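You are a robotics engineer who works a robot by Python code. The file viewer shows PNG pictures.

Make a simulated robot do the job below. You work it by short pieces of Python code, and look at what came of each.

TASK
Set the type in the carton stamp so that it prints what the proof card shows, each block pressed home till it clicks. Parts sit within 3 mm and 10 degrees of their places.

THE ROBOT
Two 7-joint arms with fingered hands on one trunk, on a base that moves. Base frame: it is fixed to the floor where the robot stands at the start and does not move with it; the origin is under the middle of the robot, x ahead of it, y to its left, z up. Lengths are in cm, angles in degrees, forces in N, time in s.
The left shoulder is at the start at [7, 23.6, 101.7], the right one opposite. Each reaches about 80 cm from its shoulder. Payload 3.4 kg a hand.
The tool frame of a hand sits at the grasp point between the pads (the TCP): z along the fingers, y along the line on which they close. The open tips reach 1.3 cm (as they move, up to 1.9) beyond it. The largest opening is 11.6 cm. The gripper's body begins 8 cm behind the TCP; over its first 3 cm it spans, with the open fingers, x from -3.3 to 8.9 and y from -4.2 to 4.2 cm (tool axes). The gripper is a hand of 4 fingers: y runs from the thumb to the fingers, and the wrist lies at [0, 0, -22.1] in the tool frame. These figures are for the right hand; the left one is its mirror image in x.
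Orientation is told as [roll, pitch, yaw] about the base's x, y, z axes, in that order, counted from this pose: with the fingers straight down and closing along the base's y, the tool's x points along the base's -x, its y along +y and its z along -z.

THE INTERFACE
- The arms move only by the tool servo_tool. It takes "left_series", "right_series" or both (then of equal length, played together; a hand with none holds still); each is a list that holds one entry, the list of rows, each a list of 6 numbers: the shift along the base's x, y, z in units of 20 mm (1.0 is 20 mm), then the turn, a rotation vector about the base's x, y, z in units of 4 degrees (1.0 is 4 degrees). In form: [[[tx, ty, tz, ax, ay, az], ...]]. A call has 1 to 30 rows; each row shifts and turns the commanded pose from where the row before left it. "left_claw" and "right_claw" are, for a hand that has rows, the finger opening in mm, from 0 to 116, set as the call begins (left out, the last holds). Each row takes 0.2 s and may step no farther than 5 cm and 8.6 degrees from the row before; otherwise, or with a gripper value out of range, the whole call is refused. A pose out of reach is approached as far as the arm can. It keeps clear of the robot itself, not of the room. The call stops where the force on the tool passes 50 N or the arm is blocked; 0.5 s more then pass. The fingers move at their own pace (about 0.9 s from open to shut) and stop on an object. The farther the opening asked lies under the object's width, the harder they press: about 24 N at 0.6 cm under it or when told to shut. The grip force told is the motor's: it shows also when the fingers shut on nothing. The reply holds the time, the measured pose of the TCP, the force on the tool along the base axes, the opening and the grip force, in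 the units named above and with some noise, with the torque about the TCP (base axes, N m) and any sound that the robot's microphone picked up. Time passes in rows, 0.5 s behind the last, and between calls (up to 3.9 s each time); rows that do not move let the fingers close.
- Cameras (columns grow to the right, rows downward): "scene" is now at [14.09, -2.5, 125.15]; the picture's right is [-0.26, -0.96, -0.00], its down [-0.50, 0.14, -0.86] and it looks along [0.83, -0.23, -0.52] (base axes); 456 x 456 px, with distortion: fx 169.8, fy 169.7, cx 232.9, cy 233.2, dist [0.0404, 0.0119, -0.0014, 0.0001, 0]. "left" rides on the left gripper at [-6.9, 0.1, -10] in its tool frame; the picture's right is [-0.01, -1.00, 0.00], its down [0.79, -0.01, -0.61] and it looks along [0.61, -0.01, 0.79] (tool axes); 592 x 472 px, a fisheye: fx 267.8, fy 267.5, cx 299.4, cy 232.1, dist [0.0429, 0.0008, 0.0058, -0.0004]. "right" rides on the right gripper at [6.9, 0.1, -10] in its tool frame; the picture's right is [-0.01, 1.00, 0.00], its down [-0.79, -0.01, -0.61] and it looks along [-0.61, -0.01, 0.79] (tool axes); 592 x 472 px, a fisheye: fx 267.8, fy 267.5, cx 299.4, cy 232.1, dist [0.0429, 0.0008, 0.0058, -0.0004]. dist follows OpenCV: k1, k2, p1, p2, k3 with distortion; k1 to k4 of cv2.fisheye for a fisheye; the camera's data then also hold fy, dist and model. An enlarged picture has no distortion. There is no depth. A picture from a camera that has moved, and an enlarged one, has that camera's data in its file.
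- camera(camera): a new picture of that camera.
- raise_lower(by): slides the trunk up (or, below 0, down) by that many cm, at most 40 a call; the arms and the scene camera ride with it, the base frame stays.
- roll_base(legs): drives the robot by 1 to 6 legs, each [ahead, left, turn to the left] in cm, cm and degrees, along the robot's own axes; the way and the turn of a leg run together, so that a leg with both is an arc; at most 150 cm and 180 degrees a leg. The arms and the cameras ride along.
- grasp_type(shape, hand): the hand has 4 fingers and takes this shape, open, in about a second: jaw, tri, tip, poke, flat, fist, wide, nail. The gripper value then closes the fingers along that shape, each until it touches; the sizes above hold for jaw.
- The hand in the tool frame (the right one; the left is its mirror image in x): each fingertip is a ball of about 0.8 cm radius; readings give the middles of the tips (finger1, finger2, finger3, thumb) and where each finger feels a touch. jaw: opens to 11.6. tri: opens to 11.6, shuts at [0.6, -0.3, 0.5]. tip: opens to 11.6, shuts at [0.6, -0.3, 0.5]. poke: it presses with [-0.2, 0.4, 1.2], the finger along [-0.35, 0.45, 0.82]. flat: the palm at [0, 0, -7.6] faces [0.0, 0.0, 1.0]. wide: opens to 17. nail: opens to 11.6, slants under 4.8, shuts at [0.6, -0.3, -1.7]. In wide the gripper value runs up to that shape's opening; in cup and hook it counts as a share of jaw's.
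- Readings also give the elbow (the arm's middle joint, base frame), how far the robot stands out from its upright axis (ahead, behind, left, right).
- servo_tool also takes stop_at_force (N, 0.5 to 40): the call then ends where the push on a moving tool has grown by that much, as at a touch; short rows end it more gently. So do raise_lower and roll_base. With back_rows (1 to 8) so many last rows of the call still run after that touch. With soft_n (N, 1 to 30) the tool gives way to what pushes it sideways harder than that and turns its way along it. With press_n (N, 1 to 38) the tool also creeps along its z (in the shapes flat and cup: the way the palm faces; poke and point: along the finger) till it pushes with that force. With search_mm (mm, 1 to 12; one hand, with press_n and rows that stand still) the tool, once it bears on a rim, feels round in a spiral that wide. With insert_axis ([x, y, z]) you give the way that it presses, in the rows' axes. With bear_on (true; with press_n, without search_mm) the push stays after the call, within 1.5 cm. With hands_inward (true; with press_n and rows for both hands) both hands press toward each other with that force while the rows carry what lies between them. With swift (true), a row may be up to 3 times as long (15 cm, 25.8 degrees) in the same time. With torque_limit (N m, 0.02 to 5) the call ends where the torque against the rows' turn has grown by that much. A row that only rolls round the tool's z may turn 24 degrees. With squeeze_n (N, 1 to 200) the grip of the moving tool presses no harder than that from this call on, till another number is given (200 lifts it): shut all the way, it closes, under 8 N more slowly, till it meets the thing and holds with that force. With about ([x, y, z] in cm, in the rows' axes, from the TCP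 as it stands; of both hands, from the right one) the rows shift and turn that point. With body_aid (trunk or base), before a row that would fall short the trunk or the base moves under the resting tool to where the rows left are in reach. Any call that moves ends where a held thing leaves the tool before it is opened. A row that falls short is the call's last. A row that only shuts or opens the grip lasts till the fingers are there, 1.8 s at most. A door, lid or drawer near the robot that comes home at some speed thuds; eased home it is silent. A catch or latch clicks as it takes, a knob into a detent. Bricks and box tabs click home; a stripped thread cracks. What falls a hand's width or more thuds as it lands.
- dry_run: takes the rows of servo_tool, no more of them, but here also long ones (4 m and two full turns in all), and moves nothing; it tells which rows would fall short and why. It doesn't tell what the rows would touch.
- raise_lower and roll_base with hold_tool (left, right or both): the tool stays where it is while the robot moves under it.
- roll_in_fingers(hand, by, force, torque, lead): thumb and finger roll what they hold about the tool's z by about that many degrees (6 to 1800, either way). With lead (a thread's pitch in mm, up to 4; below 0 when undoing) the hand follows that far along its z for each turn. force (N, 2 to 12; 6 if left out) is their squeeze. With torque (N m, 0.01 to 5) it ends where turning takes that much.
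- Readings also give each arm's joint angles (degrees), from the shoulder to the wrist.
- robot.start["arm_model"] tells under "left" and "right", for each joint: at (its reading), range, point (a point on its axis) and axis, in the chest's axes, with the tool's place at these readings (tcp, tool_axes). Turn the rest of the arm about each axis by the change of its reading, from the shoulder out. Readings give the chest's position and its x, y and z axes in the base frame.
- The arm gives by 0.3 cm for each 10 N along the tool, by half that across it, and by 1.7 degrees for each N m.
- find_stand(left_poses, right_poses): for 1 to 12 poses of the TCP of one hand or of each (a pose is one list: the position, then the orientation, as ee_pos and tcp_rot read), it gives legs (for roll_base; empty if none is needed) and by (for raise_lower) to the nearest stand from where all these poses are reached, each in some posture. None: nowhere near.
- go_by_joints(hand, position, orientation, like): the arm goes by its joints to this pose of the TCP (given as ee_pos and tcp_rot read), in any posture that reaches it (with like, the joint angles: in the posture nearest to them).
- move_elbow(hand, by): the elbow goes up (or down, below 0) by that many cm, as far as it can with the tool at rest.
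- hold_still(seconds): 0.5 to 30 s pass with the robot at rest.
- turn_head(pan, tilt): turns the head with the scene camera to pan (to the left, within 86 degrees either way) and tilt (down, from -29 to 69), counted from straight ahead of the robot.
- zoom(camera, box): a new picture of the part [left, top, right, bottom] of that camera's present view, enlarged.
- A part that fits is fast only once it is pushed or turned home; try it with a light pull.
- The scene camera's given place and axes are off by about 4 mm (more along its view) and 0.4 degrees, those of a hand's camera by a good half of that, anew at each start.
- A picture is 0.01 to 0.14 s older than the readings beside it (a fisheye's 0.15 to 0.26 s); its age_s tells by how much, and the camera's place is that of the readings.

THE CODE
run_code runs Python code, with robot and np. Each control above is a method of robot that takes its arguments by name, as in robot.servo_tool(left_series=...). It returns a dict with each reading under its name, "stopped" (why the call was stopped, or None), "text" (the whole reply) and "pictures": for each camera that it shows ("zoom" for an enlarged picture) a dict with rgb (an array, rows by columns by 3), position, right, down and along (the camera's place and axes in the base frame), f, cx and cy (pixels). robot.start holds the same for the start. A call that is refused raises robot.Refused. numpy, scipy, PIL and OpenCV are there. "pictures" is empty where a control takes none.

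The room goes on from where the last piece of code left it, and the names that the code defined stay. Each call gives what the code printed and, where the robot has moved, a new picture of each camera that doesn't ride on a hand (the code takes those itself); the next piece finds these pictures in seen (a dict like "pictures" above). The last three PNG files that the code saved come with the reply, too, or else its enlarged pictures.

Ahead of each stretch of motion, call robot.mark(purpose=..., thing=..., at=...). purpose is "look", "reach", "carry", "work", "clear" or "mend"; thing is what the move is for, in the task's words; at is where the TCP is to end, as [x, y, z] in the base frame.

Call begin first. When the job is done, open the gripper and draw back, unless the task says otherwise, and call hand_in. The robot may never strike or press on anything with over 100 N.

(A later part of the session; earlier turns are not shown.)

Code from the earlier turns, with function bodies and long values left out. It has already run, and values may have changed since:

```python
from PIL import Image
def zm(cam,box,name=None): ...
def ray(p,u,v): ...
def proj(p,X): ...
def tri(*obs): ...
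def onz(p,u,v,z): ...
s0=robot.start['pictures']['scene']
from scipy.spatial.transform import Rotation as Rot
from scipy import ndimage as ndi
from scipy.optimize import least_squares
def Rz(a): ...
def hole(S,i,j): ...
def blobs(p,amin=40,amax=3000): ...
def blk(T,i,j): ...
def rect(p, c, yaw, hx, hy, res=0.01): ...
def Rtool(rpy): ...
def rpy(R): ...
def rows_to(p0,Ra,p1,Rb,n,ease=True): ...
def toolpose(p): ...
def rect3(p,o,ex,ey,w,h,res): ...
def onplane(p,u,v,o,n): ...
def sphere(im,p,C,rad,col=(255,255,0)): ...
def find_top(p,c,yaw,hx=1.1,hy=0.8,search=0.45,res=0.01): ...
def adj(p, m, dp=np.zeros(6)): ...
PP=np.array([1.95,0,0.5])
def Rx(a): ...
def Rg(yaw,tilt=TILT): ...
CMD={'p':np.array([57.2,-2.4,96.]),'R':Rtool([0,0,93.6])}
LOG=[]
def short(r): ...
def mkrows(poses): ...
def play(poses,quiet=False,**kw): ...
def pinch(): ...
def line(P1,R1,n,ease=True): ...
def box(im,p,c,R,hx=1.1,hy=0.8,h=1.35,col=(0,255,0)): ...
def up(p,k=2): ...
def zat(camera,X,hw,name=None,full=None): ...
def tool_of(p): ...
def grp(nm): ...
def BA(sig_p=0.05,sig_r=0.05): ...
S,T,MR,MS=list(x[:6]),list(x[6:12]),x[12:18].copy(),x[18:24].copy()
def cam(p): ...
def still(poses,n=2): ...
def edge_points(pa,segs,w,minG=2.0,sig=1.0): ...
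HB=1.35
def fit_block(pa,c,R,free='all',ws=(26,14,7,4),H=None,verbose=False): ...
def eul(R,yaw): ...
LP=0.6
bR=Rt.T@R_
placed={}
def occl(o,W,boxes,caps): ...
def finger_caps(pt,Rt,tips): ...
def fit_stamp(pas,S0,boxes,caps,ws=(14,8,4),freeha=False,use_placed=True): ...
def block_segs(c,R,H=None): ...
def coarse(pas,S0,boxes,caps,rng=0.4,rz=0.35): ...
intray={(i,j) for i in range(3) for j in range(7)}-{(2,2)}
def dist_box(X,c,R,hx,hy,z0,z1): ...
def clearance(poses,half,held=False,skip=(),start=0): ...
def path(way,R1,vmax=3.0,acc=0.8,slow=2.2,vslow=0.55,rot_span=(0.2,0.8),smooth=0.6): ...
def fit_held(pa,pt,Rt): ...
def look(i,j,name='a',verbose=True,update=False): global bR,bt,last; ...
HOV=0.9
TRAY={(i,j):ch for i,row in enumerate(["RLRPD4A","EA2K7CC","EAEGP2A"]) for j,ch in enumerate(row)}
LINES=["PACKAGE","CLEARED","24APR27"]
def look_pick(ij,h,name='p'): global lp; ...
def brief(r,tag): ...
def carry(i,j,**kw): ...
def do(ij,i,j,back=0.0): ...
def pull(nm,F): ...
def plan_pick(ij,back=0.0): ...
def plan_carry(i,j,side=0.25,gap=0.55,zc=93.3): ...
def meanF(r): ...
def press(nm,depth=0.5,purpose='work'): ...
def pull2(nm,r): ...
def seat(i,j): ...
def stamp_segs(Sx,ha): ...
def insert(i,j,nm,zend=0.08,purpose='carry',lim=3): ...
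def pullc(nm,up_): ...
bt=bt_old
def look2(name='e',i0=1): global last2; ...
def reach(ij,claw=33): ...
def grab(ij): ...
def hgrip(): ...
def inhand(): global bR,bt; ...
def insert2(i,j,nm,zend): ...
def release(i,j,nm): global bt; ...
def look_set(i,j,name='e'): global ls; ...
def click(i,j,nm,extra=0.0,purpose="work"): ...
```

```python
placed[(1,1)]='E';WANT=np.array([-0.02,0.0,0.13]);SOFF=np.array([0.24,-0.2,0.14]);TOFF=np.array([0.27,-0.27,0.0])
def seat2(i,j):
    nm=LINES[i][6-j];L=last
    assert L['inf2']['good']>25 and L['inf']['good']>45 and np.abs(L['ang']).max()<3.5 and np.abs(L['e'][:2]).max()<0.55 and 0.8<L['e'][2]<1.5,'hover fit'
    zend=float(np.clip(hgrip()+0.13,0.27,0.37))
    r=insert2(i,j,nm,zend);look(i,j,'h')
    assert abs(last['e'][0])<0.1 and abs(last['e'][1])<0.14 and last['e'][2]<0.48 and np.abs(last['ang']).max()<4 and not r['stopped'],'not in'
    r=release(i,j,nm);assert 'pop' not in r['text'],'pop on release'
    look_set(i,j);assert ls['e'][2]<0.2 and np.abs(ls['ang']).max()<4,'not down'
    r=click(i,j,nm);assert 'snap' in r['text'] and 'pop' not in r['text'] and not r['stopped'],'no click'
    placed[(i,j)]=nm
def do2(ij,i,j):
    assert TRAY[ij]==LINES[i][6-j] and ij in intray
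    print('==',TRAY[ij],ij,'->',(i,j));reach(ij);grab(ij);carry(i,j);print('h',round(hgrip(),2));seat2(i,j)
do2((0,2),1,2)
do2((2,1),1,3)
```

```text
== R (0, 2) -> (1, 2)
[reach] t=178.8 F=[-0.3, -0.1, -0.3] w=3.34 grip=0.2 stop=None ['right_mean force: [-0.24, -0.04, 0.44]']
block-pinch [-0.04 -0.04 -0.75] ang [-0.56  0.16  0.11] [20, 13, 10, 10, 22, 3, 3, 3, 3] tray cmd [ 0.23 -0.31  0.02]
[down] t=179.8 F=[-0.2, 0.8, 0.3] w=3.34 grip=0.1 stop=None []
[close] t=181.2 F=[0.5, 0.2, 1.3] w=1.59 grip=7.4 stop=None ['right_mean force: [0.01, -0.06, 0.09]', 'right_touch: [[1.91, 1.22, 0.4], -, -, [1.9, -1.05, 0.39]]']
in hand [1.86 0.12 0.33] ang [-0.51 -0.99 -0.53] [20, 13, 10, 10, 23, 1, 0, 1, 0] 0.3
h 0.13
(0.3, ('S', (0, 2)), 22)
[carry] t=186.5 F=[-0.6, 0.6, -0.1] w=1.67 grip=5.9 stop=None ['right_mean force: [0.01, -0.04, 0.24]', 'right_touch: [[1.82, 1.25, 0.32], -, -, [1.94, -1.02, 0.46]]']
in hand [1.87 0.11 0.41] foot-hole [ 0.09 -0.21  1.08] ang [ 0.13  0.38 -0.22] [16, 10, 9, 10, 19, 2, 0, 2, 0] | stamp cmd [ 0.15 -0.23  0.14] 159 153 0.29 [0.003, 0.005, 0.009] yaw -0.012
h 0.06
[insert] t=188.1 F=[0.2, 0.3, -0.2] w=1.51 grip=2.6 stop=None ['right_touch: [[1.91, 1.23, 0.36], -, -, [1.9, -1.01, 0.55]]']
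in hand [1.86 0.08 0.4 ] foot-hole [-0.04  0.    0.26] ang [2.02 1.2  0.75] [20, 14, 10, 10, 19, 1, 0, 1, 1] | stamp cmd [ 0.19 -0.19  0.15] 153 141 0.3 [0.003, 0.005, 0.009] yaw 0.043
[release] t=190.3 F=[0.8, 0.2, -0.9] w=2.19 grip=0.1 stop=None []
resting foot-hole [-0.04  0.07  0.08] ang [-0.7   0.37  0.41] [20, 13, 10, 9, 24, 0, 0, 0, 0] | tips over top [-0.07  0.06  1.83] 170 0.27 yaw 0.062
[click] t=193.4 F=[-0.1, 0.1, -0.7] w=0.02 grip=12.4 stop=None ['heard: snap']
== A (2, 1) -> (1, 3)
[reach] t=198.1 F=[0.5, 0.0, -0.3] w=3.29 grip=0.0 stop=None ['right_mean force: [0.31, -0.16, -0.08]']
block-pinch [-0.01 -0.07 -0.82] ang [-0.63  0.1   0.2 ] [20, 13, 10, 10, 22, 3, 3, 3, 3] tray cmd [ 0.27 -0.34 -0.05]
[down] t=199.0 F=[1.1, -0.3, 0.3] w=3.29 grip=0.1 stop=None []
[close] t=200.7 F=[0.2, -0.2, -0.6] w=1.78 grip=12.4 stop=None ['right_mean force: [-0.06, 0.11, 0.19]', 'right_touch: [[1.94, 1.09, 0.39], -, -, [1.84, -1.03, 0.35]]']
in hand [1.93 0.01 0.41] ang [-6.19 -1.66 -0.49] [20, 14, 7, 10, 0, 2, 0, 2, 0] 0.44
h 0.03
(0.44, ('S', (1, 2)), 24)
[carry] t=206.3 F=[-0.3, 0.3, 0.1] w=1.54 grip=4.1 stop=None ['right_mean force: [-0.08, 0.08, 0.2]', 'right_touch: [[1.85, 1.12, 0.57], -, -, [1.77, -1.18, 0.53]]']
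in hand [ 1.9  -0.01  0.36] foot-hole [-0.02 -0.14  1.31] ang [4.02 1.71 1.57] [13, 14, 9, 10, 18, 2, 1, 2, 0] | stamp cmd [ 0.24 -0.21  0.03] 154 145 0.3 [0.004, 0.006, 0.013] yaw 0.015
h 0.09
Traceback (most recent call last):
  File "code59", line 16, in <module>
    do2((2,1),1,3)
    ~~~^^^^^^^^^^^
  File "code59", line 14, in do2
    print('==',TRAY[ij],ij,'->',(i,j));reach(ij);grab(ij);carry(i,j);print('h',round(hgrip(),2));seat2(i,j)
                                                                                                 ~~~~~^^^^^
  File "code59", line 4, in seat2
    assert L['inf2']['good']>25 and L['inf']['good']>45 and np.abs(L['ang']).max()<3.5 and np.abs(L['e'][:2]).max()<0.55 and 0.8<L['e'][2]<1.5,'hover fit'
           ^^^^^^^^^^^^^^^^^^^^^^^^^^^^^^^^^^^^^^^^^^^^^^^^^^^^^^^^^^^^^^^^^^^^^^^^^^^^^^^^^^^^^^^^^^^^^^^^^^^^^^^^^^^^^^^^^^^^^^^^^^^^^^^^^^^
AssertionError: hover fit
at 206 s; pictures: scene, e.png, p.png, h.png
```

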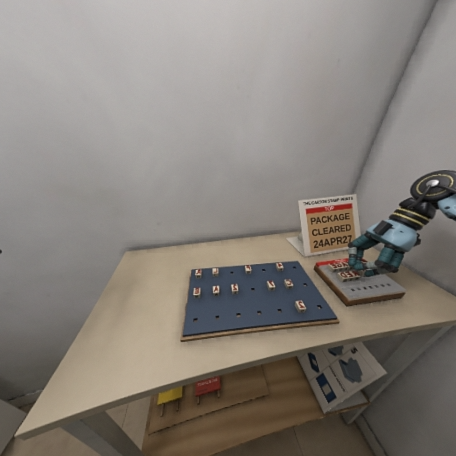

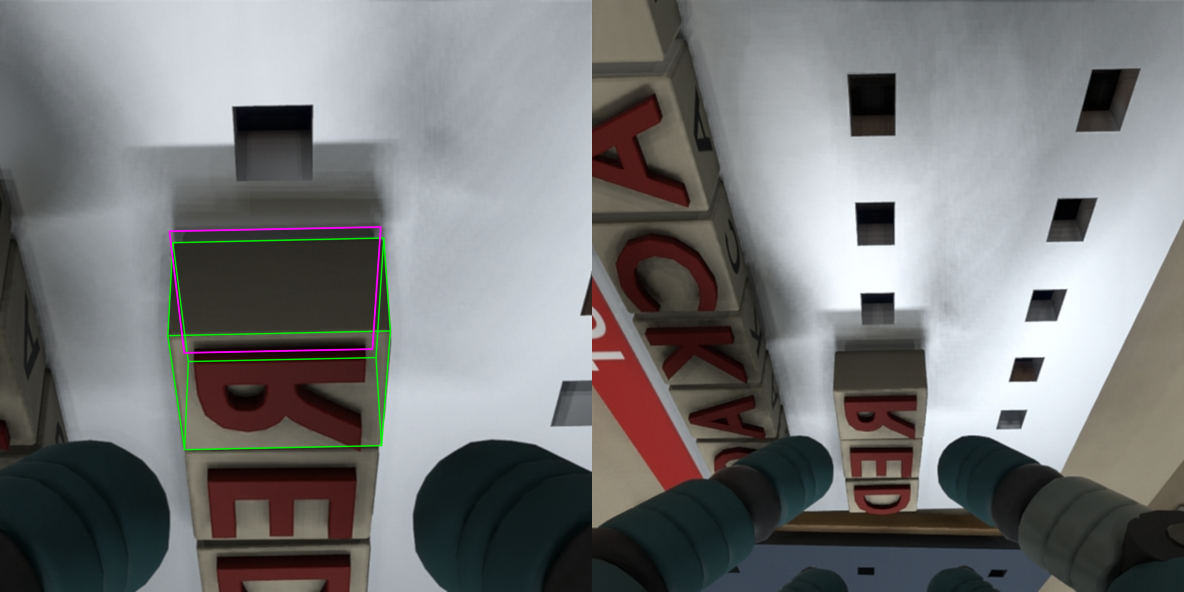

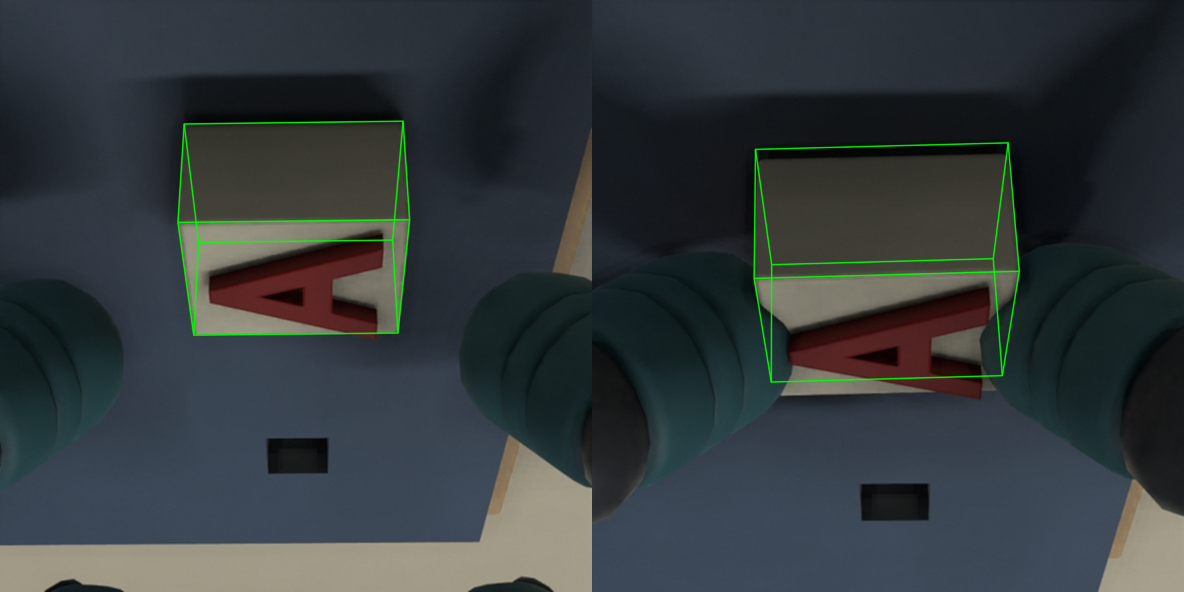

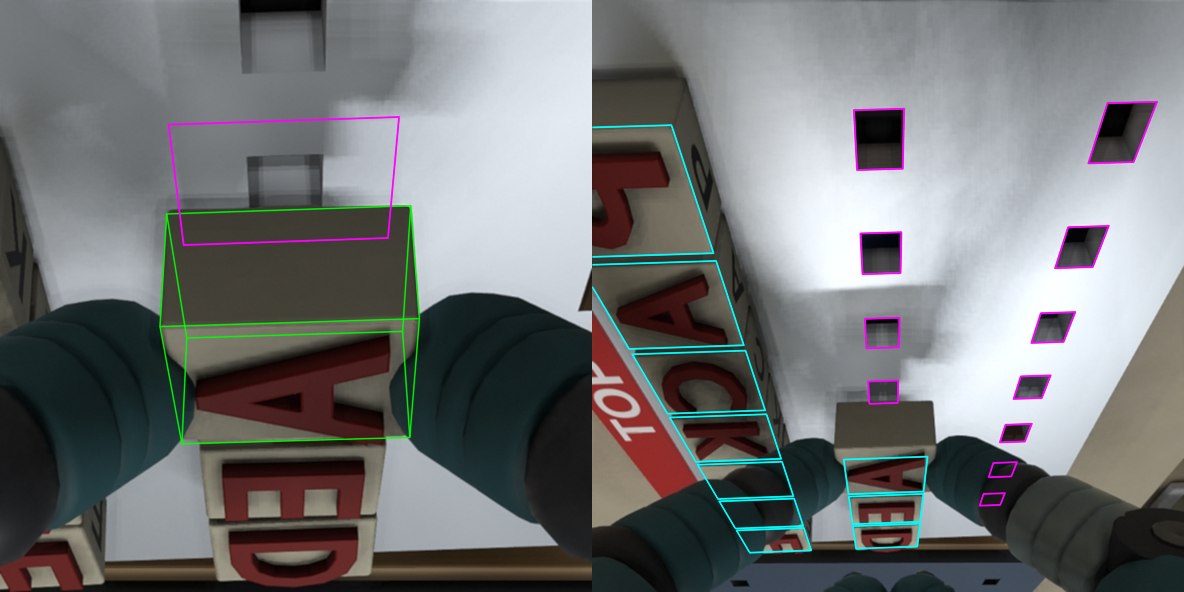

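```python
def insert2(i,j,nm,zend):
    L=last;peg=L['c']-L['R'][:,2]*(HB+LP*0.8);e=peg-L['Hf'](i,j);dxy=-e*[1,1,0]+L['Rs']@[-0.01,-0.01,0];h=L['e'][2]
    a=np.sign(L['ang'])*np.maximum(np.abs(L['ang'])-0.7,0)*(np.abs(L['ang'])>1.5);rv=-L['Rs']@a;arm=peg-L['pt']
    zs=[h-0.08,max(0.8,h*0.5+0.35),0.64,zend+0.1,zend];zs[0]=max(zs[0],zs[1]);poses=[]
    for k,z in zip([.6,1,1,1,1],zs):
        Q=Rot.from_rotvec(rv*k,degrees=True).as_matrix();poses.append((CMD['p']+arm-Q@arm+dxy*k+[0,0,z-h],Q@CMD['R']))
    robot.mark(purpose="carry",thing="type block "+nm,at=poses[-1][0].tolist())
    r=play(poses,quiet=True,stop_at_force=3);brief(r,'insert');return r
def inhand():
    global bt,bR
    pf=zm('right',[240,110,360,230]);pt,Rt=tool_of(pf);pa=cam(pf);best=None
    for dx,dz in((0,0),(.1,.08),(-.1,-.08),(.2,.12),(-.2,-.12)):   # the block still stands upright in the tray
        try:o=fit_block(pa,pt+Rt@[1.8+dx,0.03,0.25+dz],Rt@Rg(0).T@Rx(-0.6),ws=(8,5,3))
        except Exception:continue
        per=o[3]['per'];sc=2*per[0]+per[1]+per[2]+per[3]+0.5*per[4]+sum(per[5:])-4*max(abs(Rot.from_matrix(Rg(0)@Rt.T@o[1]).as_rotvec(degrees=True)[0]+.6)-1,0)
        if best is None or sc>best[0]:best=(sc,o)
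    c_,R_,H_,inf=best[1];bt=Rt.T@(c_-pt);ang=Rot.from_matrix(Rg(0)@Rt.T@R_).as_rotvec(degrees=True)
    bR=Rg(0).T@Rot.from_rotvec([-0.5,0,0],degrees=True).as_matrix()
    print('in hand',bt,'ang',ang,inf['per'],inf['rms']);assert np.abs(ang).max()<4,'block askew'
    im=pa['rgb'].copy();box(im,pa,c_,R_);return im,inf
WANT=np.array([-0.02,0.0,0.17]);TOFF=np.array([0.26,-0.3,0.0])
r=insert2(1,3,'A',0.28);look(1,3,'h');
```

```text
[insert] t=208.0 F=[-1.1, 0.1, 0.4] w=1.65 grip=5.8 stop=None ['right_touch: [[1.91, 1.11, 0.34], -, -, [1.83, -1.15, 0.41]]']
in hand [ 1.91 -0.01  0.34] foot-hole [0.03 0.   0.26] ang [0.52 1.68 0.29] [20, 12, 9, 10, 20, 2, 0, 2, 0] | stamp cmd [ 0.18 -0.26  0.07] 136 129 0.24 [0.005, 0.005, 0.01] yaw 0.035
at 208 s; pictures: scene, h.png
```

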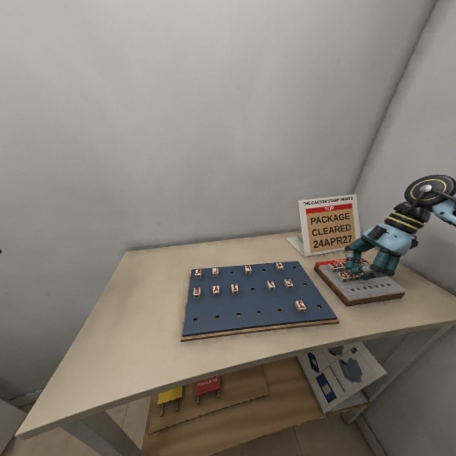

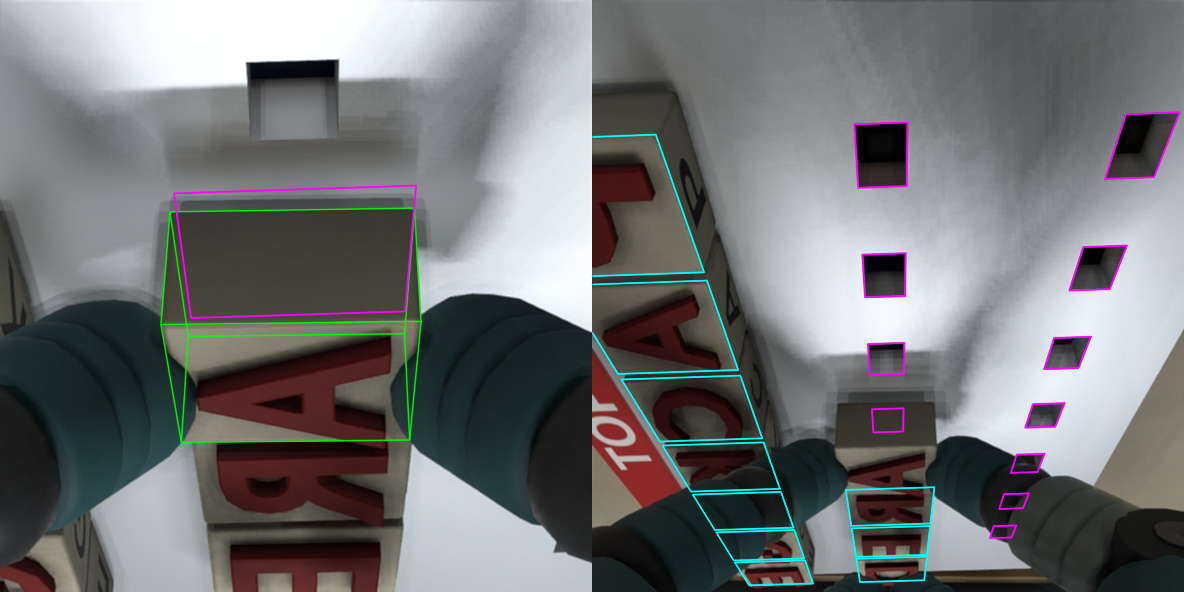

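```python
def finish(i,j):
    nm=LINES[i][6-j]
    assert abs(last['e'][0])<0.1 and abs(last['e'][1])<0.14 and last['e'][2]<0.48 and np.abs(last['ang']).max()<4,'not in'
    r=release(i,j,nm);assert 'pop' not in r['text'],'pop on release'
    look_set(i,j);assert ls['e'][2]<0.2 and np.abs(ls['ang']).max()<4,'not down'
    r=click(i,j,nm);assert 'snap' in r['text'] and 'pop' not in r['text'] and not r['stopped'],'no click'
    placed[(i,j)]=nm
def seat2(i,j):
    nm=LINES[i][6-j];L=last
    assert L['inf2']['good']>25 and L['inf']['good']>45 and np.abs(L['ang']).max()<3.5 and np.abs(L['e'][:2]).max()<0.55 and 0.8<L['e'][2]<1.5,'hover fit'
    r=insert2(i,j,nm,float(np.clip(hgrip()+0.15,0.29,0.37)));look(i,j,'h');assert not r['stopped']
    finish(i,j)
finish(1,3)
do2((1,0),1,4)
```

```text
[release] t=210.2 F=[0.9, 0.1, -0.5] w=2.28 grip=0.1 stop=None []
resting foot-hole [-0.02  0.06  0.09] ang [-0.7   0.09 -2.04] [20, 13, 10, 10, 20, 0, 0, 0, 0] | tips over top [-0.03  0.01  1.84] 162 0.27 yaw 0.033
[click] t=213.2 F=[-0.1, -0.1, -0.3] w=0.02 grip=12.3 stop=None ['heard: snap']
== E (1, 0) -> (1, 4)
Traceback (most recent call last):
  File "code61", line 14, in <module>
    do2((1,0),1,4)
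    ~~~^^^^^^^^^^^
  File "code59", line 14, in do2
    print('==',TRAY[ij],ij,'->',(i,j));reach(ij);grab(ij);carry(i,j);print('h',round(hgrip(),2));seat2(i,j)
                                       ~~~~~^^^^
  File "code55", line 8, in reach
    dr=robot.dry_run(right_series=[mkrows(poses)])['text'];assert dr.startswith('every row'),dr
                                                                  ~~~~~~~~~~~~~^^^^^^^^^^^^^
AssertionError: right hand would fall short: row 19 (row 19: joint 1, 2 at its end (1 is at the shoulder); short by 1.0 cm and 0.0 degrees; another posture of the arm reaches the last pose; with body_aid the robot looks for a place from which the rows are in reach)
right fingertips at the last pose, as now bent (base frame): [[63.3, 7.4, 89.8], [63.0, 10.7, 91.5], [64.1, 10.9, 91.4], [64.3, 7.5, 90.0]]
at 213 s; pictures: scene, e.png
```

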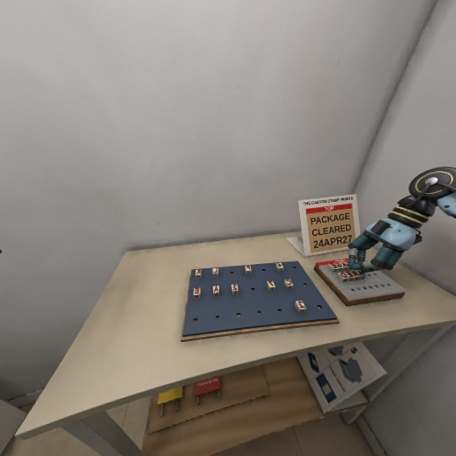

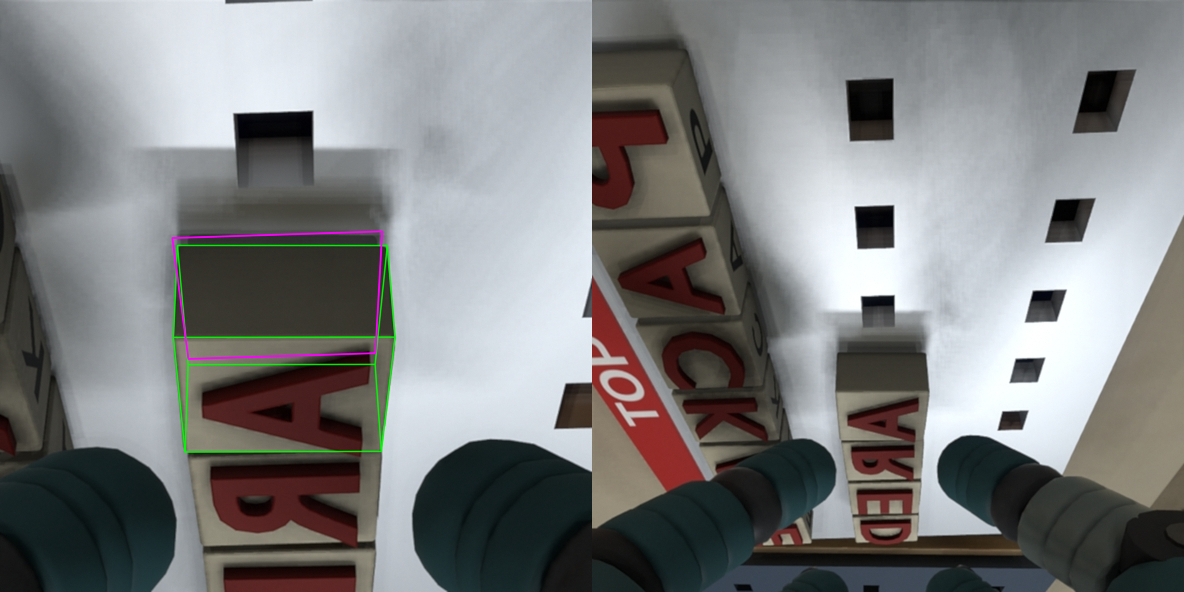

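```python
r=LOG[-1][1];print(r['right_joint angles'],r['right_elbow'])
for c_p,rr in LOG:
    if rr['right_ee_pos'][1]>-15 and rr['right_width']>3 and rr['right_ee_pos'][2]>90.3:print(rr['time'],rr['right_ee_pos'],rr['right_joint angles'],rr['right_elbow'])
def plan_reach(ij,tilt=25,dyaw=0,**kw):
    p0=pinch();g=blk(T,*ij)+TOFF+[0,0,HOV-WANT[2]];w1=p0+[0,0,0.9];w1[2]=max(w1[2],93.0)
    return still(path([w1,g+[0,0,2.9],g],Rg(T[3]+dyaw,tilt),slow=1.0,vslow=0.6,smooth=0.5,**kw),3)
for ij in sorted(intray):
    print(ij,robot.dry_run(right_series=[mkrows(plan_reach(ij))])['text'].split('\n')[0][:400])
print(len(plan_reach((1,0))))
```

```text
[-28.8, 92.6, 47.7, 87.6, -62.5, 106.2, 12.1] [39.35, -48.12, 103.35]
8.7 [57.22, -1.39, 93.14] [-46.1, 125.4, 66.3, 125.5, -55.4, 63.4, 71.6] [48.23, -40.04, 113.41]
66.0 [64.69, -6.12, 91.01] [-47.5, 122.5, 58.1, 113.8, -54.2, 65.4, 54.2] [48.13, -41.22, 111.62]
118.3 [57.92, -11.53, 90.85] [-36.5, 103.3, 53.2, 130.7, -58.5, 73.1, 58.2] [42.18, -46.73, 107.2]
136.9 [71.89, -10.54, 91.01] [-49.2, 125.9, 53.2, 95.7, -47.9, 69.9, 37.4] [48.95, -39.8, 112.1]
159.5 [56.6, 8.59, 91.04] [-52.8, 146.5, 70.0, 116.2, -57.9, 54.4, 81.5] [52.62, -30.65, 115.46]
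178.8 [71.31, -0.53, 91.13] [-53.0, 140.9, 57.3, 92.5, -45.4, 63.2, 46.6] [52.59, -33.53, 114.29]
198.1 [56.89, 3.5, 91.08] [-42.9, 138.7, 59.5, 122.2, -51.5, 52.2, 72.7] [49.73, -34.83, 116.93]
(0, 0) right hand would fall short: row 17, 18, 19 (row 17: joint 1, 2 at its end (1 is at the shoulder); short by 1.4 cm and 0.0 degrees; another posture of the arm reaches the last pose; with body_aid the robot looks for a place from which the rows are in reach)
(0, 1) every row is in reach
(0, 3) every row is in reach
(0, 5) every row is in reach
(1, 0) right hand would fall short: row 19 (row 19: joint 1, 2 at its end (1 is at the shoulder); short by 1.0 cm and 0.0 degrees; another posture of the arm reaches the last pose; with body_aid the robot looks for a place from which the rows are in reach)
(1, 1) every row is in reach
(1, 2) every row is in reach
(1, 4) every row is in reach
(1, 5) every row is in reach
(2, 5) every row is in reach
26
at 213 s; pictures: scene
```

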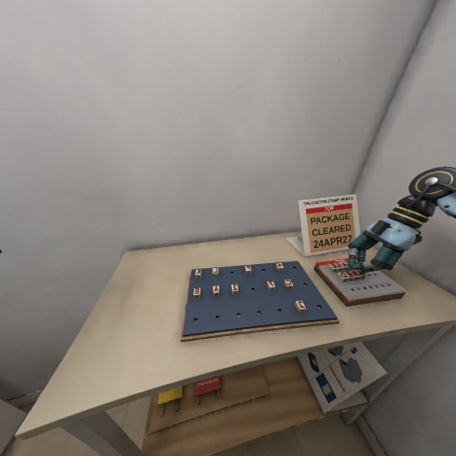

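```python
def plan_reach(ij,bow=None,top=2.9,nstill=3,**kw):
    p0=pinch();g=blk(T,*ij)+TOFF+[0,0,HOV-WANT[2]];w1=p0+[0,0,0.9];w1[2]=max(w1[2],93.0);w2=g+[0,0,top]
    W=[w1,w2,g]
    if bow is not None: W=[w1]+[w1+(w2-w1)*t+np.array(bow)*np.sin(np.pi*t) for t in(.2,.4,.6,.8)]+[w2,g]
    return still(path(W,Rg(T[3]),slow=1.0,vslow=0.6,smooth=0.5,**kw),nstill)
for ij in[(1,0),(0,0)]:
    for kw in[dict(vmax=2.5),dict(bow=[0,0,3]),dict(bow=[0,0,6],vmax=3.3),dict(bow=[-4,0,0]),dict(top=4.5),dict(top=6,vmax=3.3)]:
        ps=plan_reach(ij,**kw)
        if len(ps)>30: print(ij,kw,len(ps));continue
        print(ij,kw,len(ps),robot.dry_run(right_series=[mkrows(ps)])['text'].split('\n')[0][:130])
```

```text
(1, 0) {'vmax': 2.5} 28 right hand would fall short: row 21 (row 21: joint 1, 2 at its end (1 is at the shoulder); short by 0.5 cm and 0.0 degrees; anothe
(1, 0) {'bow': [0, 0, 3]} 26 right hand would fall short: row 19 (row 19: joint 1, 2 at its end (1 is at the shoulder); short by 0.8 cm and 0.0 degrees; anothe
(1, 0) {'bow': [0, 0, 6], 'vmax': 3.3} 25 right hand would fall short: row 18 (row 18: joint 1, 2 at its end (1 is at the shoulder); short by 1.1 cm and 0.0 degrees; anothe
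(1, 0) {'bow': [-4, 0, 0]} 26 right hand would fall short: row 19 (row 19: joint 1, 2 at its end (1 is at the shoulder); short by 0.7 cm and 0.0 degrees; anothe
(1, 0) {'top': 4.5} 26 right hand would fall short: row 18 (row 18: joint 1, 2 at its end (1 is at the shoulder); short by 1.0 cm and 0.0 degrees; anothe
(1, 0) {'top': 6, 'vmax': 3.3} 26 right hand would fall short: row 17 (row 17: joint 1, 2 at its end (1 is at the shoulder); short by 1.2 cm and 0.0 degrees; anothe
(0, 0) {'vmax': 2.5} 28 right hand would fall short: row 19, 20, 21 (row 19: joint 1, 2 at its end (1 is at the shoulder); short by 0.9 cm and 0.0 degrees
(0, 0) {'bow': [0, 0, 3]} 26 right hand would fall short: row 17, 18, 19 (row 17: joint 1, 2 at its end (1 is at the shoulder); short by 1.4 cm and 0.0 degrees
(0, 0) {'bow': [0, 0, 6], 'vmax': 3.3} 25 right hand would fall short: row 16, 17, 18 (row 16: joint 1, 2 at its end (1 is at the shoulder); short by 1.5 cm and 0.0 degrees
(0, 0) {'bow': [-4, 0, 0]} 26 right hand would fall short: row 17, 18, 19 (row 17: joint 1, 2 at its end (1 is at the shoulder); short by 0.9 cm and 0.0 degrees
(0, 0) {'top': 4.5} 26 right hand would fall short: row 17, 18 (row 17: joint 1, 2 at its end (1 is at the shoulder); short by 2.8 cm and 0.0 degrees; an
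(0, 0) {'top': 6, 'vmax': 3.3} 26 right hand would fall short: row 16, 17 (row 16: joint 1, 2 at its end (1 is at the shoulder); short by 2.3 cm and 0.0 degrees; an
at 213 s; pictures: scene
```

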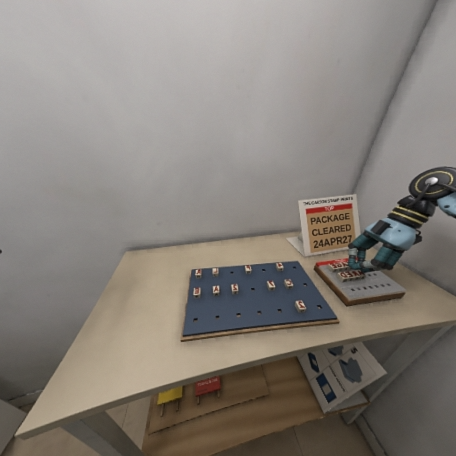

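```python
def path(way,R1,vmax=3.0,acc=0.8,slow=2.2,vslow=0.55,rot_span=(0.2,0.8),smooth=0.6,zone=None):
    W=np.array([pinch()]+[np.array(w,float) for w in way]);d=np.r_[0,np.cumsum(np.linalg.norm(np.diff(W,axis=0),axis=1))]
    ds=0.05;s=np.linspace(0,d[-1],max(int(d[-1]/ds),4));Q=np.c_[[np.interp(s,d,W[:,k]) for k in range(3)]].T
    if len(W)>2 and smooth>0:
        m=int(3*smooth/ds)+1;m=min(m,len(Q)-1);E=np.vstack([2*Q[0]-Q[m:0:-1],Q,2*Q[-1]-Q[-2:-m-2:-1]])
        Q=ndi.gaussian_filter1d(E,smooth/ds,axis=0,truncate=3)[m:-m];Q[0],Q[-1]=W[0],W[-1]
    s=np.r_[0,np.cumsum(np.linalg.norm(np.diff(Q,axis=0),axis=1))];L=s[-1];e=L-s
    vend=np.where(e<slow,vslow*np.sqrt(np.clip(e/0.8,0.03,1)),np.sqrt(vslow**2+2*acc*0.7*np.maximum(e-slow,0)))
    if zone: vend=np.minimum(vend,np.sqrt(zone[1]**2+2*acc*0.7*np.maximum(e-zone[0],0)))
    v=np.minimum(np.minimum(vmax,np.sqrt(2*acc*np.maximum(s,0.02))),vend);t=np.r_[0,np.cumsum(np.diff(s)/((v[1:]+v[:-1])/2))]
    n=int(np.ceil(t[-1]));si=np.interp(np.linspace(0,t[-1],n+1)[1:],t,s)
    rv=Rot.from_matrix(R1@CMD['R'].T).as_rotvec();out=[]
    for a_ in si:
        k=np.clip((a_/L-rot_span[0])/(rot_span[1]-rot_span[0]),0,1);k=k*k*(3-2*k);Rk=Rot.from_rotvec(rv*k).as_matrix()@CMD['R']
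        out.append((np.array([np.interp(a_,s,Q[:,c]) for c in range(3)])-Rk@PP,Rk))
    return out
for ij in[(1,0),(0,0)]:
    for kw in[dict(vmax=4,zone=(12,1.5)),dict(vmax=4.2,zone=(12,1.2),nstill=0),dict(vmax=4,zone=(14,1.5),bow=[-4,0,0],nstill=0),dict(vmax=4.4,zone=(14,1.1),bow=[-4,0,0],nstill=0)]:
        ps=plan_reach(ij,**kw)
        if len(ps)>30: print(ij,kw,len(ps));continue
        print(ij,kw,len(ps),robot.dry_run(right_series=[mkrows(ps)])['text'].split('\n')[0][:130])
```

```text
(1, 0) {'vmax': 4, 'zone': (12, 1.5)} 27 right hand would fall short: row 20 (row 20: joint 1, 2 at its end (1 is at the shoulder); short by 0.7 cm and 0.0 degrees; anothe
(1, 0) {'vmax': 4.2, 'zone': (12, 1.2), 'nstill': 0} 26 right hand would fall short: row 22 (row 22: joint 1, 2 at its end (1 is at the shoulder); short by 0.6 cm and 0.0 degrees; anothe
(1, 0) {'vmax': 4, 'zone': (14, 1.5), 'bow': [-4, 0, 0], 'nstill': 0} 25 right hand would fall short: row 21 (row 21: joint 1, 2 at its end (1 is at the shoulder); short by 0.5 cm and 0.0 degrees; anothe
(1, 0) {'vmax': 4.4, 'zone': (14, 1.1), 'bow': [-4, 0, 0], 'nstill': 0} 28 right hand would fall short: row 24 (row 24: joint 1, 2 at its end (1 is at the shoulder); short by 1.0 cm and 0.0 degrees; anothe
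(0, 0) {'vmax': 4, 'zone': (12, 1.5)} 27 right hand would fall short: row 18, 19, 20 (row 18: joint 1, 2 at its end (1 is at the shoulder); short by 1.6 cm and 0.0 degrees
(0, 0) {'vmax': 4.2, 'zone': (12, 1.2), 'nstill': 0} 26 right hand would fall short: row 19, 20, 21, 22 (row 19: joint 1, 2 at its end (1 is at the shoulder); short by 1.1 cm and 0.0 deg
(0, 0) {'vmax': 4, 'zone': (14, 1.5), 'bow': [-4, 0, 0], 'nstill': 0} 25 right hand would fall short: row 19, 20, 21 (row 19: joint 1, 2 at its end (1 is at the shoulder); short by 1.3 cm and 0.0 degrees
(0, 0) {'vmax': 4.4, 'zone': (14, 1.1), 'bow': [-4, 0, 0], 'nstill': 0} 28 right hand would fall short: row 21, 22, 23, 24 (row 21: joint 1, 2 at its end (1 is at the shoulder); short by 0.8 cm and 0.0 deg
at 213 s; pictures: scene
```

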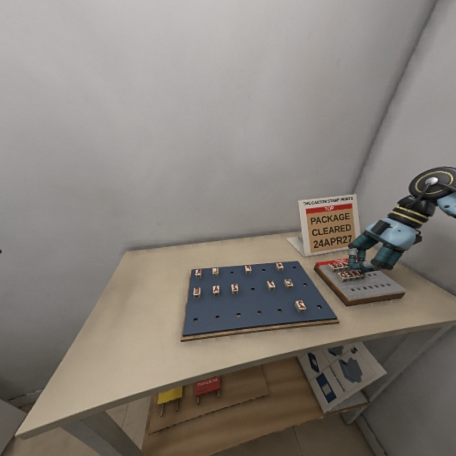

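```python
AM=robot.start['arm_model']['right']
def fk(q):
    M=np.eye(4);el=None
    for k in range(7):
        a=np.array(AM['axis'][k]);a=a/np.linalg.norm(a);pt_=np.array(AM['point'][k]);R=Rot.from_rotvec(a*np.radians(q[k]-AM['at'][k])).as_matrix()
        if k==3: el=M[:3,:3]@pt_+M[:3,3]
        N=np.eye(4);N[:3,:3]=R;N[:3,3]=pt_-R@pt_;M=M@N
    return M[:3,:3]@np.array(AM['tcp'])+M[:3,3],M[:3,:3]@np.array(AM['tool_axes']).T,el
cp=np.array(r['chest position']);cR=np.array(r['chest axes']).T
p_,R_,el=fk(r['right_joint angles']);print(cp+cR@p_,r['right_ee_pos'],rpy(cR@R_),r['right_tcp_rot'])
rg=np.array(AM['range'])
def ik(p,R,dz,q0):
    def f(q):
        a,b,_=fk(q);mg=np.minimum(q-rg[:,0],rg[:,1]-q)
        return np.r_[(cp+[0,0,dz]+cR@a-p)*10,Rot.from_matrix(cR@b@R.T).as_rotvec(degrees=True)*3,np.exp(-mg/5)*0.3,(q-q0)*0.001]
    s=least_squares(f,q0);q=s.x;return q,np.minimum(q-rg[:,0],rg[:,1]-q).min(),cp+[0,0,dz]+cR@fk(q)[2]
for dz in(0,4,7,10):
    for nm,X,Rr,q0 in(('T00',blk(T,0,0)+[0,0,4],Rg(T[3]),[-60,143,65,90,-50,55,60]),('T10',blk(T,1,0)+[0,0,4],Rg(T[3]),[-60,143,65,100,-50,55,60]),('T25',blk(T,2,5),Rg(T[3]),[-36,103,53,130,-58,73,58]),('S26',hole(S,2,6)+[0,0,1.3],Rg(S[3]),r['right_joint angles'])):
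        q,mg,el=ik(X-Rr@PP,Rr,dz,np.array(q0,float));print(dz,nm,np.round(q),round(mg,1),el)
```

```text
[ 66.54 -36.16  93.39] [66.72, -36.33, 93.27] [  0.83 -24.8   97.39] [1.1, -24.9, 97.3]
0 T00 [-68. 155.  82.  79. -59.  73.  60.] -7.7 [ 56.05 -26.21 110.68]
0 T10 [-63. 148.  80.  98. -59.  68.  71.] -1.5 [ 54.67 -29.34 112.45]
0 T25 [-35.  92.  53. 129. -61.  83.  51.] 14.7 [ 39.49 -48.33 103.34]
0 S26 [-56.  84.  78.  86. -68. 112.   4.] 3.4 [ 36.47 -49.26 100.96]
4 T00 [-69. 154.  76.  82. -58.  67.  59.] -7.0 [ 56.2  -26.55 114.09]
4 T10 [-64. 148.  75. 101. -60.  61.  71.] -1.2 [ 54.91 -29.45 115.84]
4 T25 [-39.  90.  49. 131. -67.  78.  50.] 12.6 [ 38.97 -48.57 106.06]
4 S26 [-52.  81.  68.  89. -70. 107.   1.] 8.2 [ 35.59 -49.38 103.66]
7 T00 [-70. 154.  72.  83. -58.  62.  58.] -7.0 [ 56.36 -26.55 116.6 ]
7 T10 [-65. 149.  71. 102. -62.  57.  71.] -1.6 [ 55.16 -29.3  118.32]
7 T25 [-42.  89.  46. 132. -71.  74.  48.] 11.8 [ 38.71 -48.66 108.4 ]
7 S26 [-47.  79.  60.  90. -72. 104.  -0.] 11.4 [ 35.14 -49.37 105.58]
10 T00 [-71. 154.  69.  84. -58.  58.  57.] -7.5 [ 56.57 -26.35 119.02]
10 T10 [-66. 149.  67. 103. -63.  52.  71.] -2.3 [ 55.48 -28.97 120.73]
10 T25 [-44.  89.  42. 132. -75.  70.  47.] 11.7 [ 38.64 -48.68 111.04]
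10 S26 [-42.  77.  52.  90. -74. 101.  -2.] 14.3 [ 34.83 -49.27 107.42]
at 213 s; pictures: none, as the robot has not moved
```

```python
base=np.array([18.59,-0.93,0])
def ik2(p,R,q0,left,ahead,turn,dz):
    Q=Rz(turn);cp2=base+Rz(12)@[ahead,left,0]+Q@(cp-base)+[0,0,dz];cR2=Q@cR
    def f(q):
        a,b,_=fk(q);mg=np.minimum(q-rg[:,0],rg[:,1]-q)
        return np.r_[(cp2+cR2@a-p)*10,Rot.from_matrix(cR2@b@R.T).as_rotvec(degrees=True)*3,np.exp(-mg/5)*0.3,(q-q0)*0.001]
    q=least_squares(f,q0).x;mg=np.minimum(q-rg[:,0],rg[:,1]-q);return f"{mg.min():.0f}(j{mg.argmin()+1})"
tests=(('T00',blk(T,0,0)+[0,0,4],Rg(T[3]),[-60,143,65,90,-50,55,60]),('T10',blk(T,1,0)+[0,0,4],Rg(T[3]),[-60,143,65,100,-50,55,60]),('T25',blk(T,2,5),Rg(T[3]),[-36,103,53,130,-58,73,58]),
  ('S16',hole(S,1,6)+[0,0,4.3],Rg(S[3]),r['right_joint angles']),('S26',hole(S,2,6)+[0,0,4.3],Rg(S[3]),r['right_joint angles']))
for opt in[(0,0,0,0),(6,0,0,0),(6,0,0,8),(8,0,0,10),(0,0,10,0),(0,0,10,8),(0,-3,12,8),(3,-3,6,8),(0,-5,10,8),(0,-6,8,4),(4,-6,4,4)]:
    print(opt,[n+':'+ik2(X-Rr@PP,Rr,np.array(q0,float),*opt) for n,X,Rr,q0 in tests])
```

```text
(0, 0, 0, 0) ['T00:-8(j2)', 'T10:-1(j2)', 'T25:15(j4)', 'S16:12(j6)', 'S26:-0(j6)']
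(6, 0, 0, 0) ['T00:1(j2)', 'T10:8(j2)', 'T25:20(j4)', 'S16:11(j6)', 'S26:-3(j6)']
(6, 0, 0, 8) ['T00:0(j2)', 'T10:7(j2)', 'T25:17(j4)', 'S16:14(j6)', 'S26:7(j6)']
(8, 0, 0, 10) ['T00:2(j2)', 'T10:9(j2)', 'T25:20(j4)', 'S16:16(j6)', 'S26:9(j6)']
(0, 0, 10, 0) ['T00:7(j2)', 'T10:12(j2)', 'T25:8(j4)', 'S16:-5(j6)', 'S26:-6(j6)']
(0, 0, 10, 8) ['T00:7(j2)', 'T10:11(j2)', 'T25:5(j4)', 'S16:5(j6)', 'S26:2(j6)']
(0, -3, 12, 8) ['T00:6(j2)', 'T10:12(j2)', 'T25:10(j4)', 'S16:5(j6)', 'S26:3(j6)']
(3, -3, 6, 8) ['T00:2(j2)', 'T10:8(j2)', 'T25:16(j4)', 'S16:9(j6)', 'S26:6(j6)']
(0, -5, 10, 8) ['T00:1(j2)', 'T10:7(j2)', 'T25:15(j4)', 'S16:8(j6)', 'S26:6(j6)']
(0, -6, 8, 4) ['T00:-3(j2)', 'T10:4(j2)', 'T25:20(j4)', 'S16:13(j6)', 'S26:3(j6)']
(4, -6, 4, 4) ['T00:-4(j2)', 'T10:4(j2)', 'T25:26(j4)', 'S16:12(j6)', 'S26:12(j6)']
at 213 s; pictures: none, as the robot has not moved
```

```python
for opt in[(6,0,5,10),(8,0,4,12),(5,0,6,12),(12,0,0,14),(12,2,0,12),(10,0,3,14),(6,-2,8,14),(14,0,0,12)]:
    print(opt,[n+':'+ik2(X-Rr@PP,Rr,np.array(q0,float),*opt) for n,X,Rr,q0 in tests])
sc=robot.camera(camera='scene')['pictures']['scene'];Image.fromarray(sc['rgb']).resize((1140,1140),Image.LANCZOS).save('a.png')
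cl=robot.camera(camera='left')['pictures']['left'];Image.fromarray(cl['rgb']).resize((1184,944),Image.LANCZOS).save('b.png')
print(onz(s0,143,438,0),onz(s0,156,443,0),onplane(s0,130,426,[45,28,0],np.array([0,1.,0])))
```

```text
(6, 0, 5, 10) ['T00:7(j2)', 'T10:13(j2)', 'T25:14(j4)', 'S16:9(j6)', 'S26:5(j6)']
(8, 0, 4, 12) ['T00:7(j2)', 'T10:13(j2)', 'T25:18(j4)', 'S16:13(j6)', 'S26:8(j6)']
(5, 0, 6, 12) ['T00:6(j2)', 'T10:12(j2)', 'T25:13(j4)', 'S16:10(j6)', 'S26:7(j6)']
(12, 0, 0, 14) ['T00:4(j2)', 'T10:12(j2)', 'T25:19(j1)', 'S16:5(j1)', 'S26:8(j6)']
(12, 2, 0, 12) ['T00:8(j2)', 'T10:15(j1)', 'T25:18(j1)', 'S16:15(j1)', 'S26:10(j6)']
(10, 0, 3, 14) ['T00:6(j2)', 'T10:13(j1)', 'T25:18(j1)', 'S16:8(j6)', 'S26:11(j6)']
(6, -2, 8, 14) ['T00:7(j2)', 'T10:13(j2)', 'T25:17(j1)', 'S16:13(j6)', 'S26:10(j6)']
(14, 0, 0, 12) ['T00:7(j2)', 'T10:15(j1)', 'T25:19(j1)', 'S16:-8(j1)', 'S26:6(j6)']
[47.85 31.37  0.  ] [44.62 25.45  0.  ] [43.71 28.   31.07]
at 213 s; pictures: a.png, b.png
```

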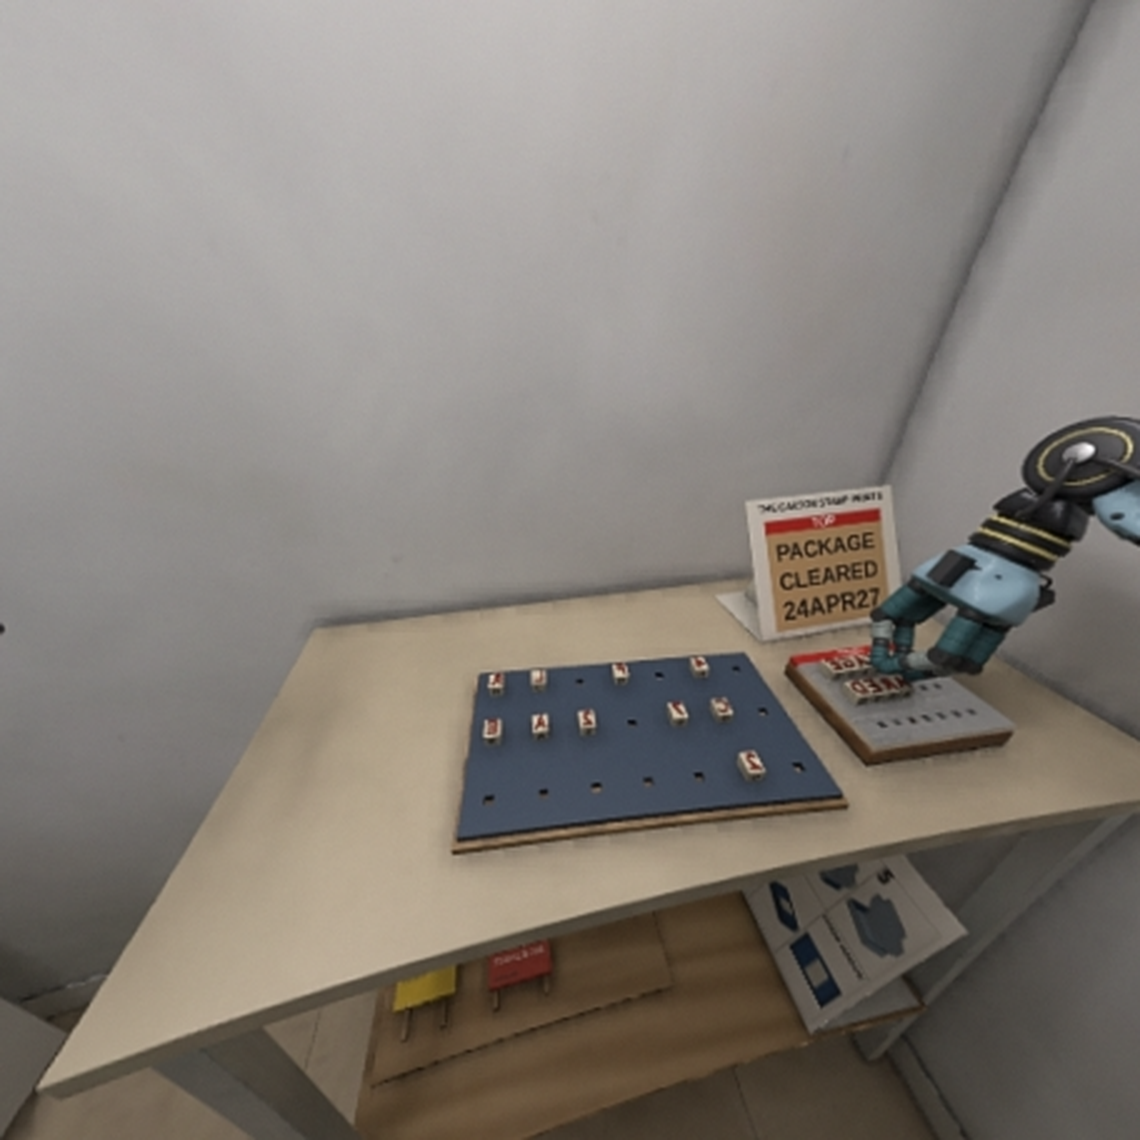

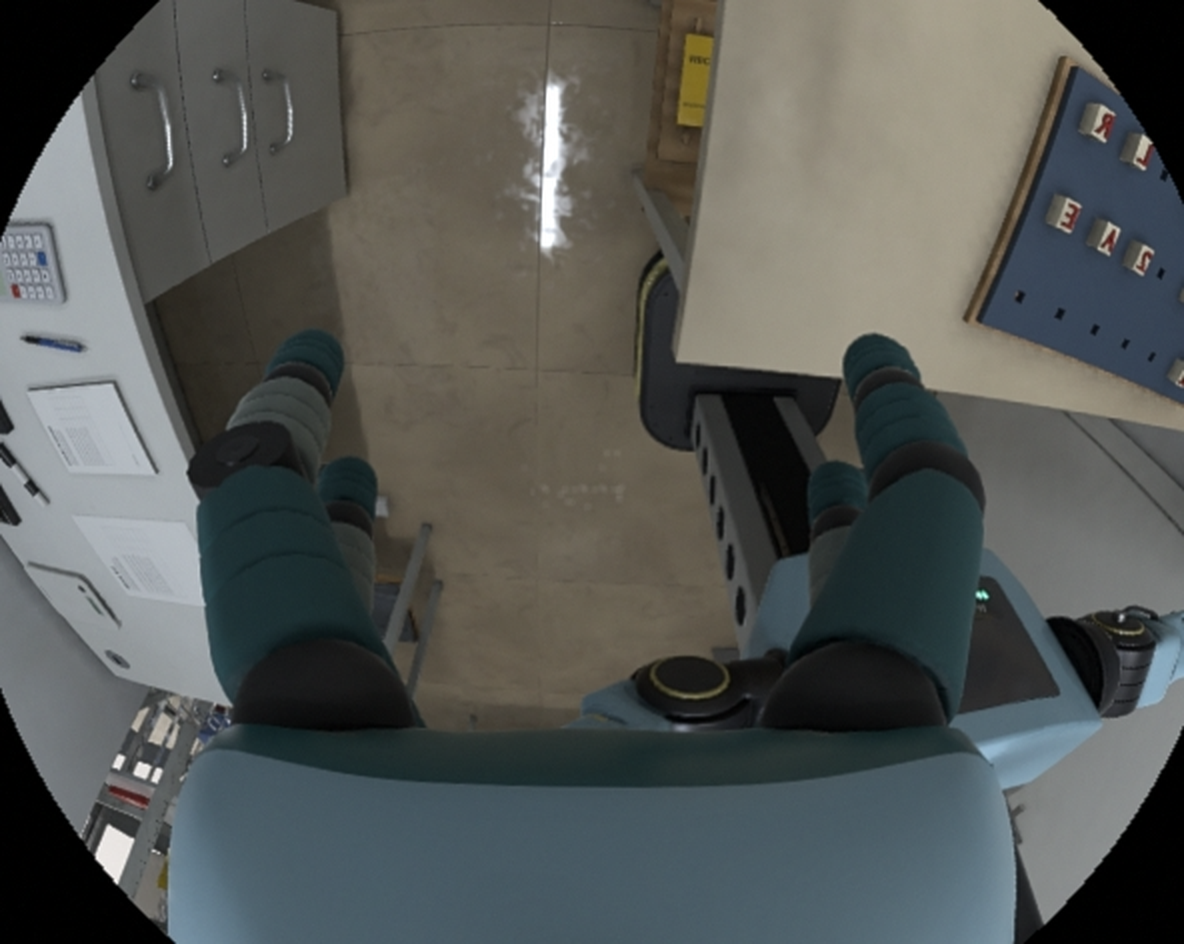

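```python
fr=[(c_p,rr) for c_p,rr in LOG if c_p is not None and abs(rr['right_ft_force'][2])<1.2 and rr['time']>156]
bias=np.mean([c_p-np.array(rr['right_ee_pos']) for c_p,rr in fr],0);print('bias',bias,np.std([c_p-np.array(rr['right_ee_pos']) for c_p,rr in fr],0))
Rb=Rot.from_matrix(CMD['R']@Rtool(LOG[-1][1]['right_tcp_rot']).T).as_rotvec(degrees=True);print(Rb)
robot.mark(purpose="reach",thing="type block E",at=(blk(T,1,0)+[0,1.5,2]).tolist())
r1=robot.raise_lower(by=12);short(r1)
r2=robot.roll_base(legs=[[-0.5,9,3]]);short(r2);print(r2['robot x, y, heading'],r2['chest position'],r2['right_joint angles'])
pc=robot.camera(camera='right')['pictures']['right'];pt,Rt=tool_of(pc);print(pt,rpy(Rt))
CMD['p']=(np.array(r2['right_ee_pos'])+pt)/2+bias;CMD['R']=Rot.from_rotvec(Rb*0.7,degrees=True).as_matrix()@Rtool(r2['right_tcp_rot']);LOG.append((None,r2))
g=blk(T,1,0)+TOFF+[0,0,HOV-WANT[2]+0.3]
poses=still(path([g+[0,0,3.2],g],Rg(T[3]),slow=1.0,vslow=0.6,smooth=0.8),3)
print(len(poses),clearance(poses,2.45),robot.dry_run(right_series=[mkrows(poses)])['text'])
```

```text
bias [ 0.19 -0.24  0.01] [0.06 0.1  0.08]
[0.11 0.07 0.03]
time 215.1 | ee_pos [66.76, -36.3, 105.16] | tcp_rot [1.1, -24.9, 97.3] | ft_force [0.6, 0.0, -0.9] | torque [-0.01, 0.0, 0.02] | width 0.02 | finger_force 11.9 | fingertips [[1.92, 0.49, 0.52], [-1.89, 0.62, 0.36], [-1.88, -0.45, 0.51], [1.81, -0.52, 0.36]] | stopped None []
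time 216.7 | ee_pos [65.75, -24.95, 105.34] | tcp_rot [1.0, -24.8, 100.3] | ft_force [0.1, -0.1, 0.8] | torque [0.0, 0.01, 0.02] | width 0.02 | finger_force 12.3 | fingertips [[1.92, 0.49, 0.52], [-1.89, 0.62, 0.36], [-1.88, -0.45, 0.51], [1.81, -0.52, 0.36]] | stopped None []
[16.06, 7.57, 14.9] [16.21, 8.05, 113.64] [-37.1, 92.1, 56.5, 87.8, -63.0, 106.6, 12.4]
[ 65.72 -24.95 105.27] [  1.12 -24.76 100.14]
22 (0.91, ('T', (1, 0)), 21) every row is in reach
right fingertips at the last pose, as now bent (base frame): [[63.3, 7.2, 90.1], [63.0, 10.6, 91.7], [64.1, 10.7, 91.7], [64.3, 7.3, 90.2]]
at 217 s; pictures: scene
```

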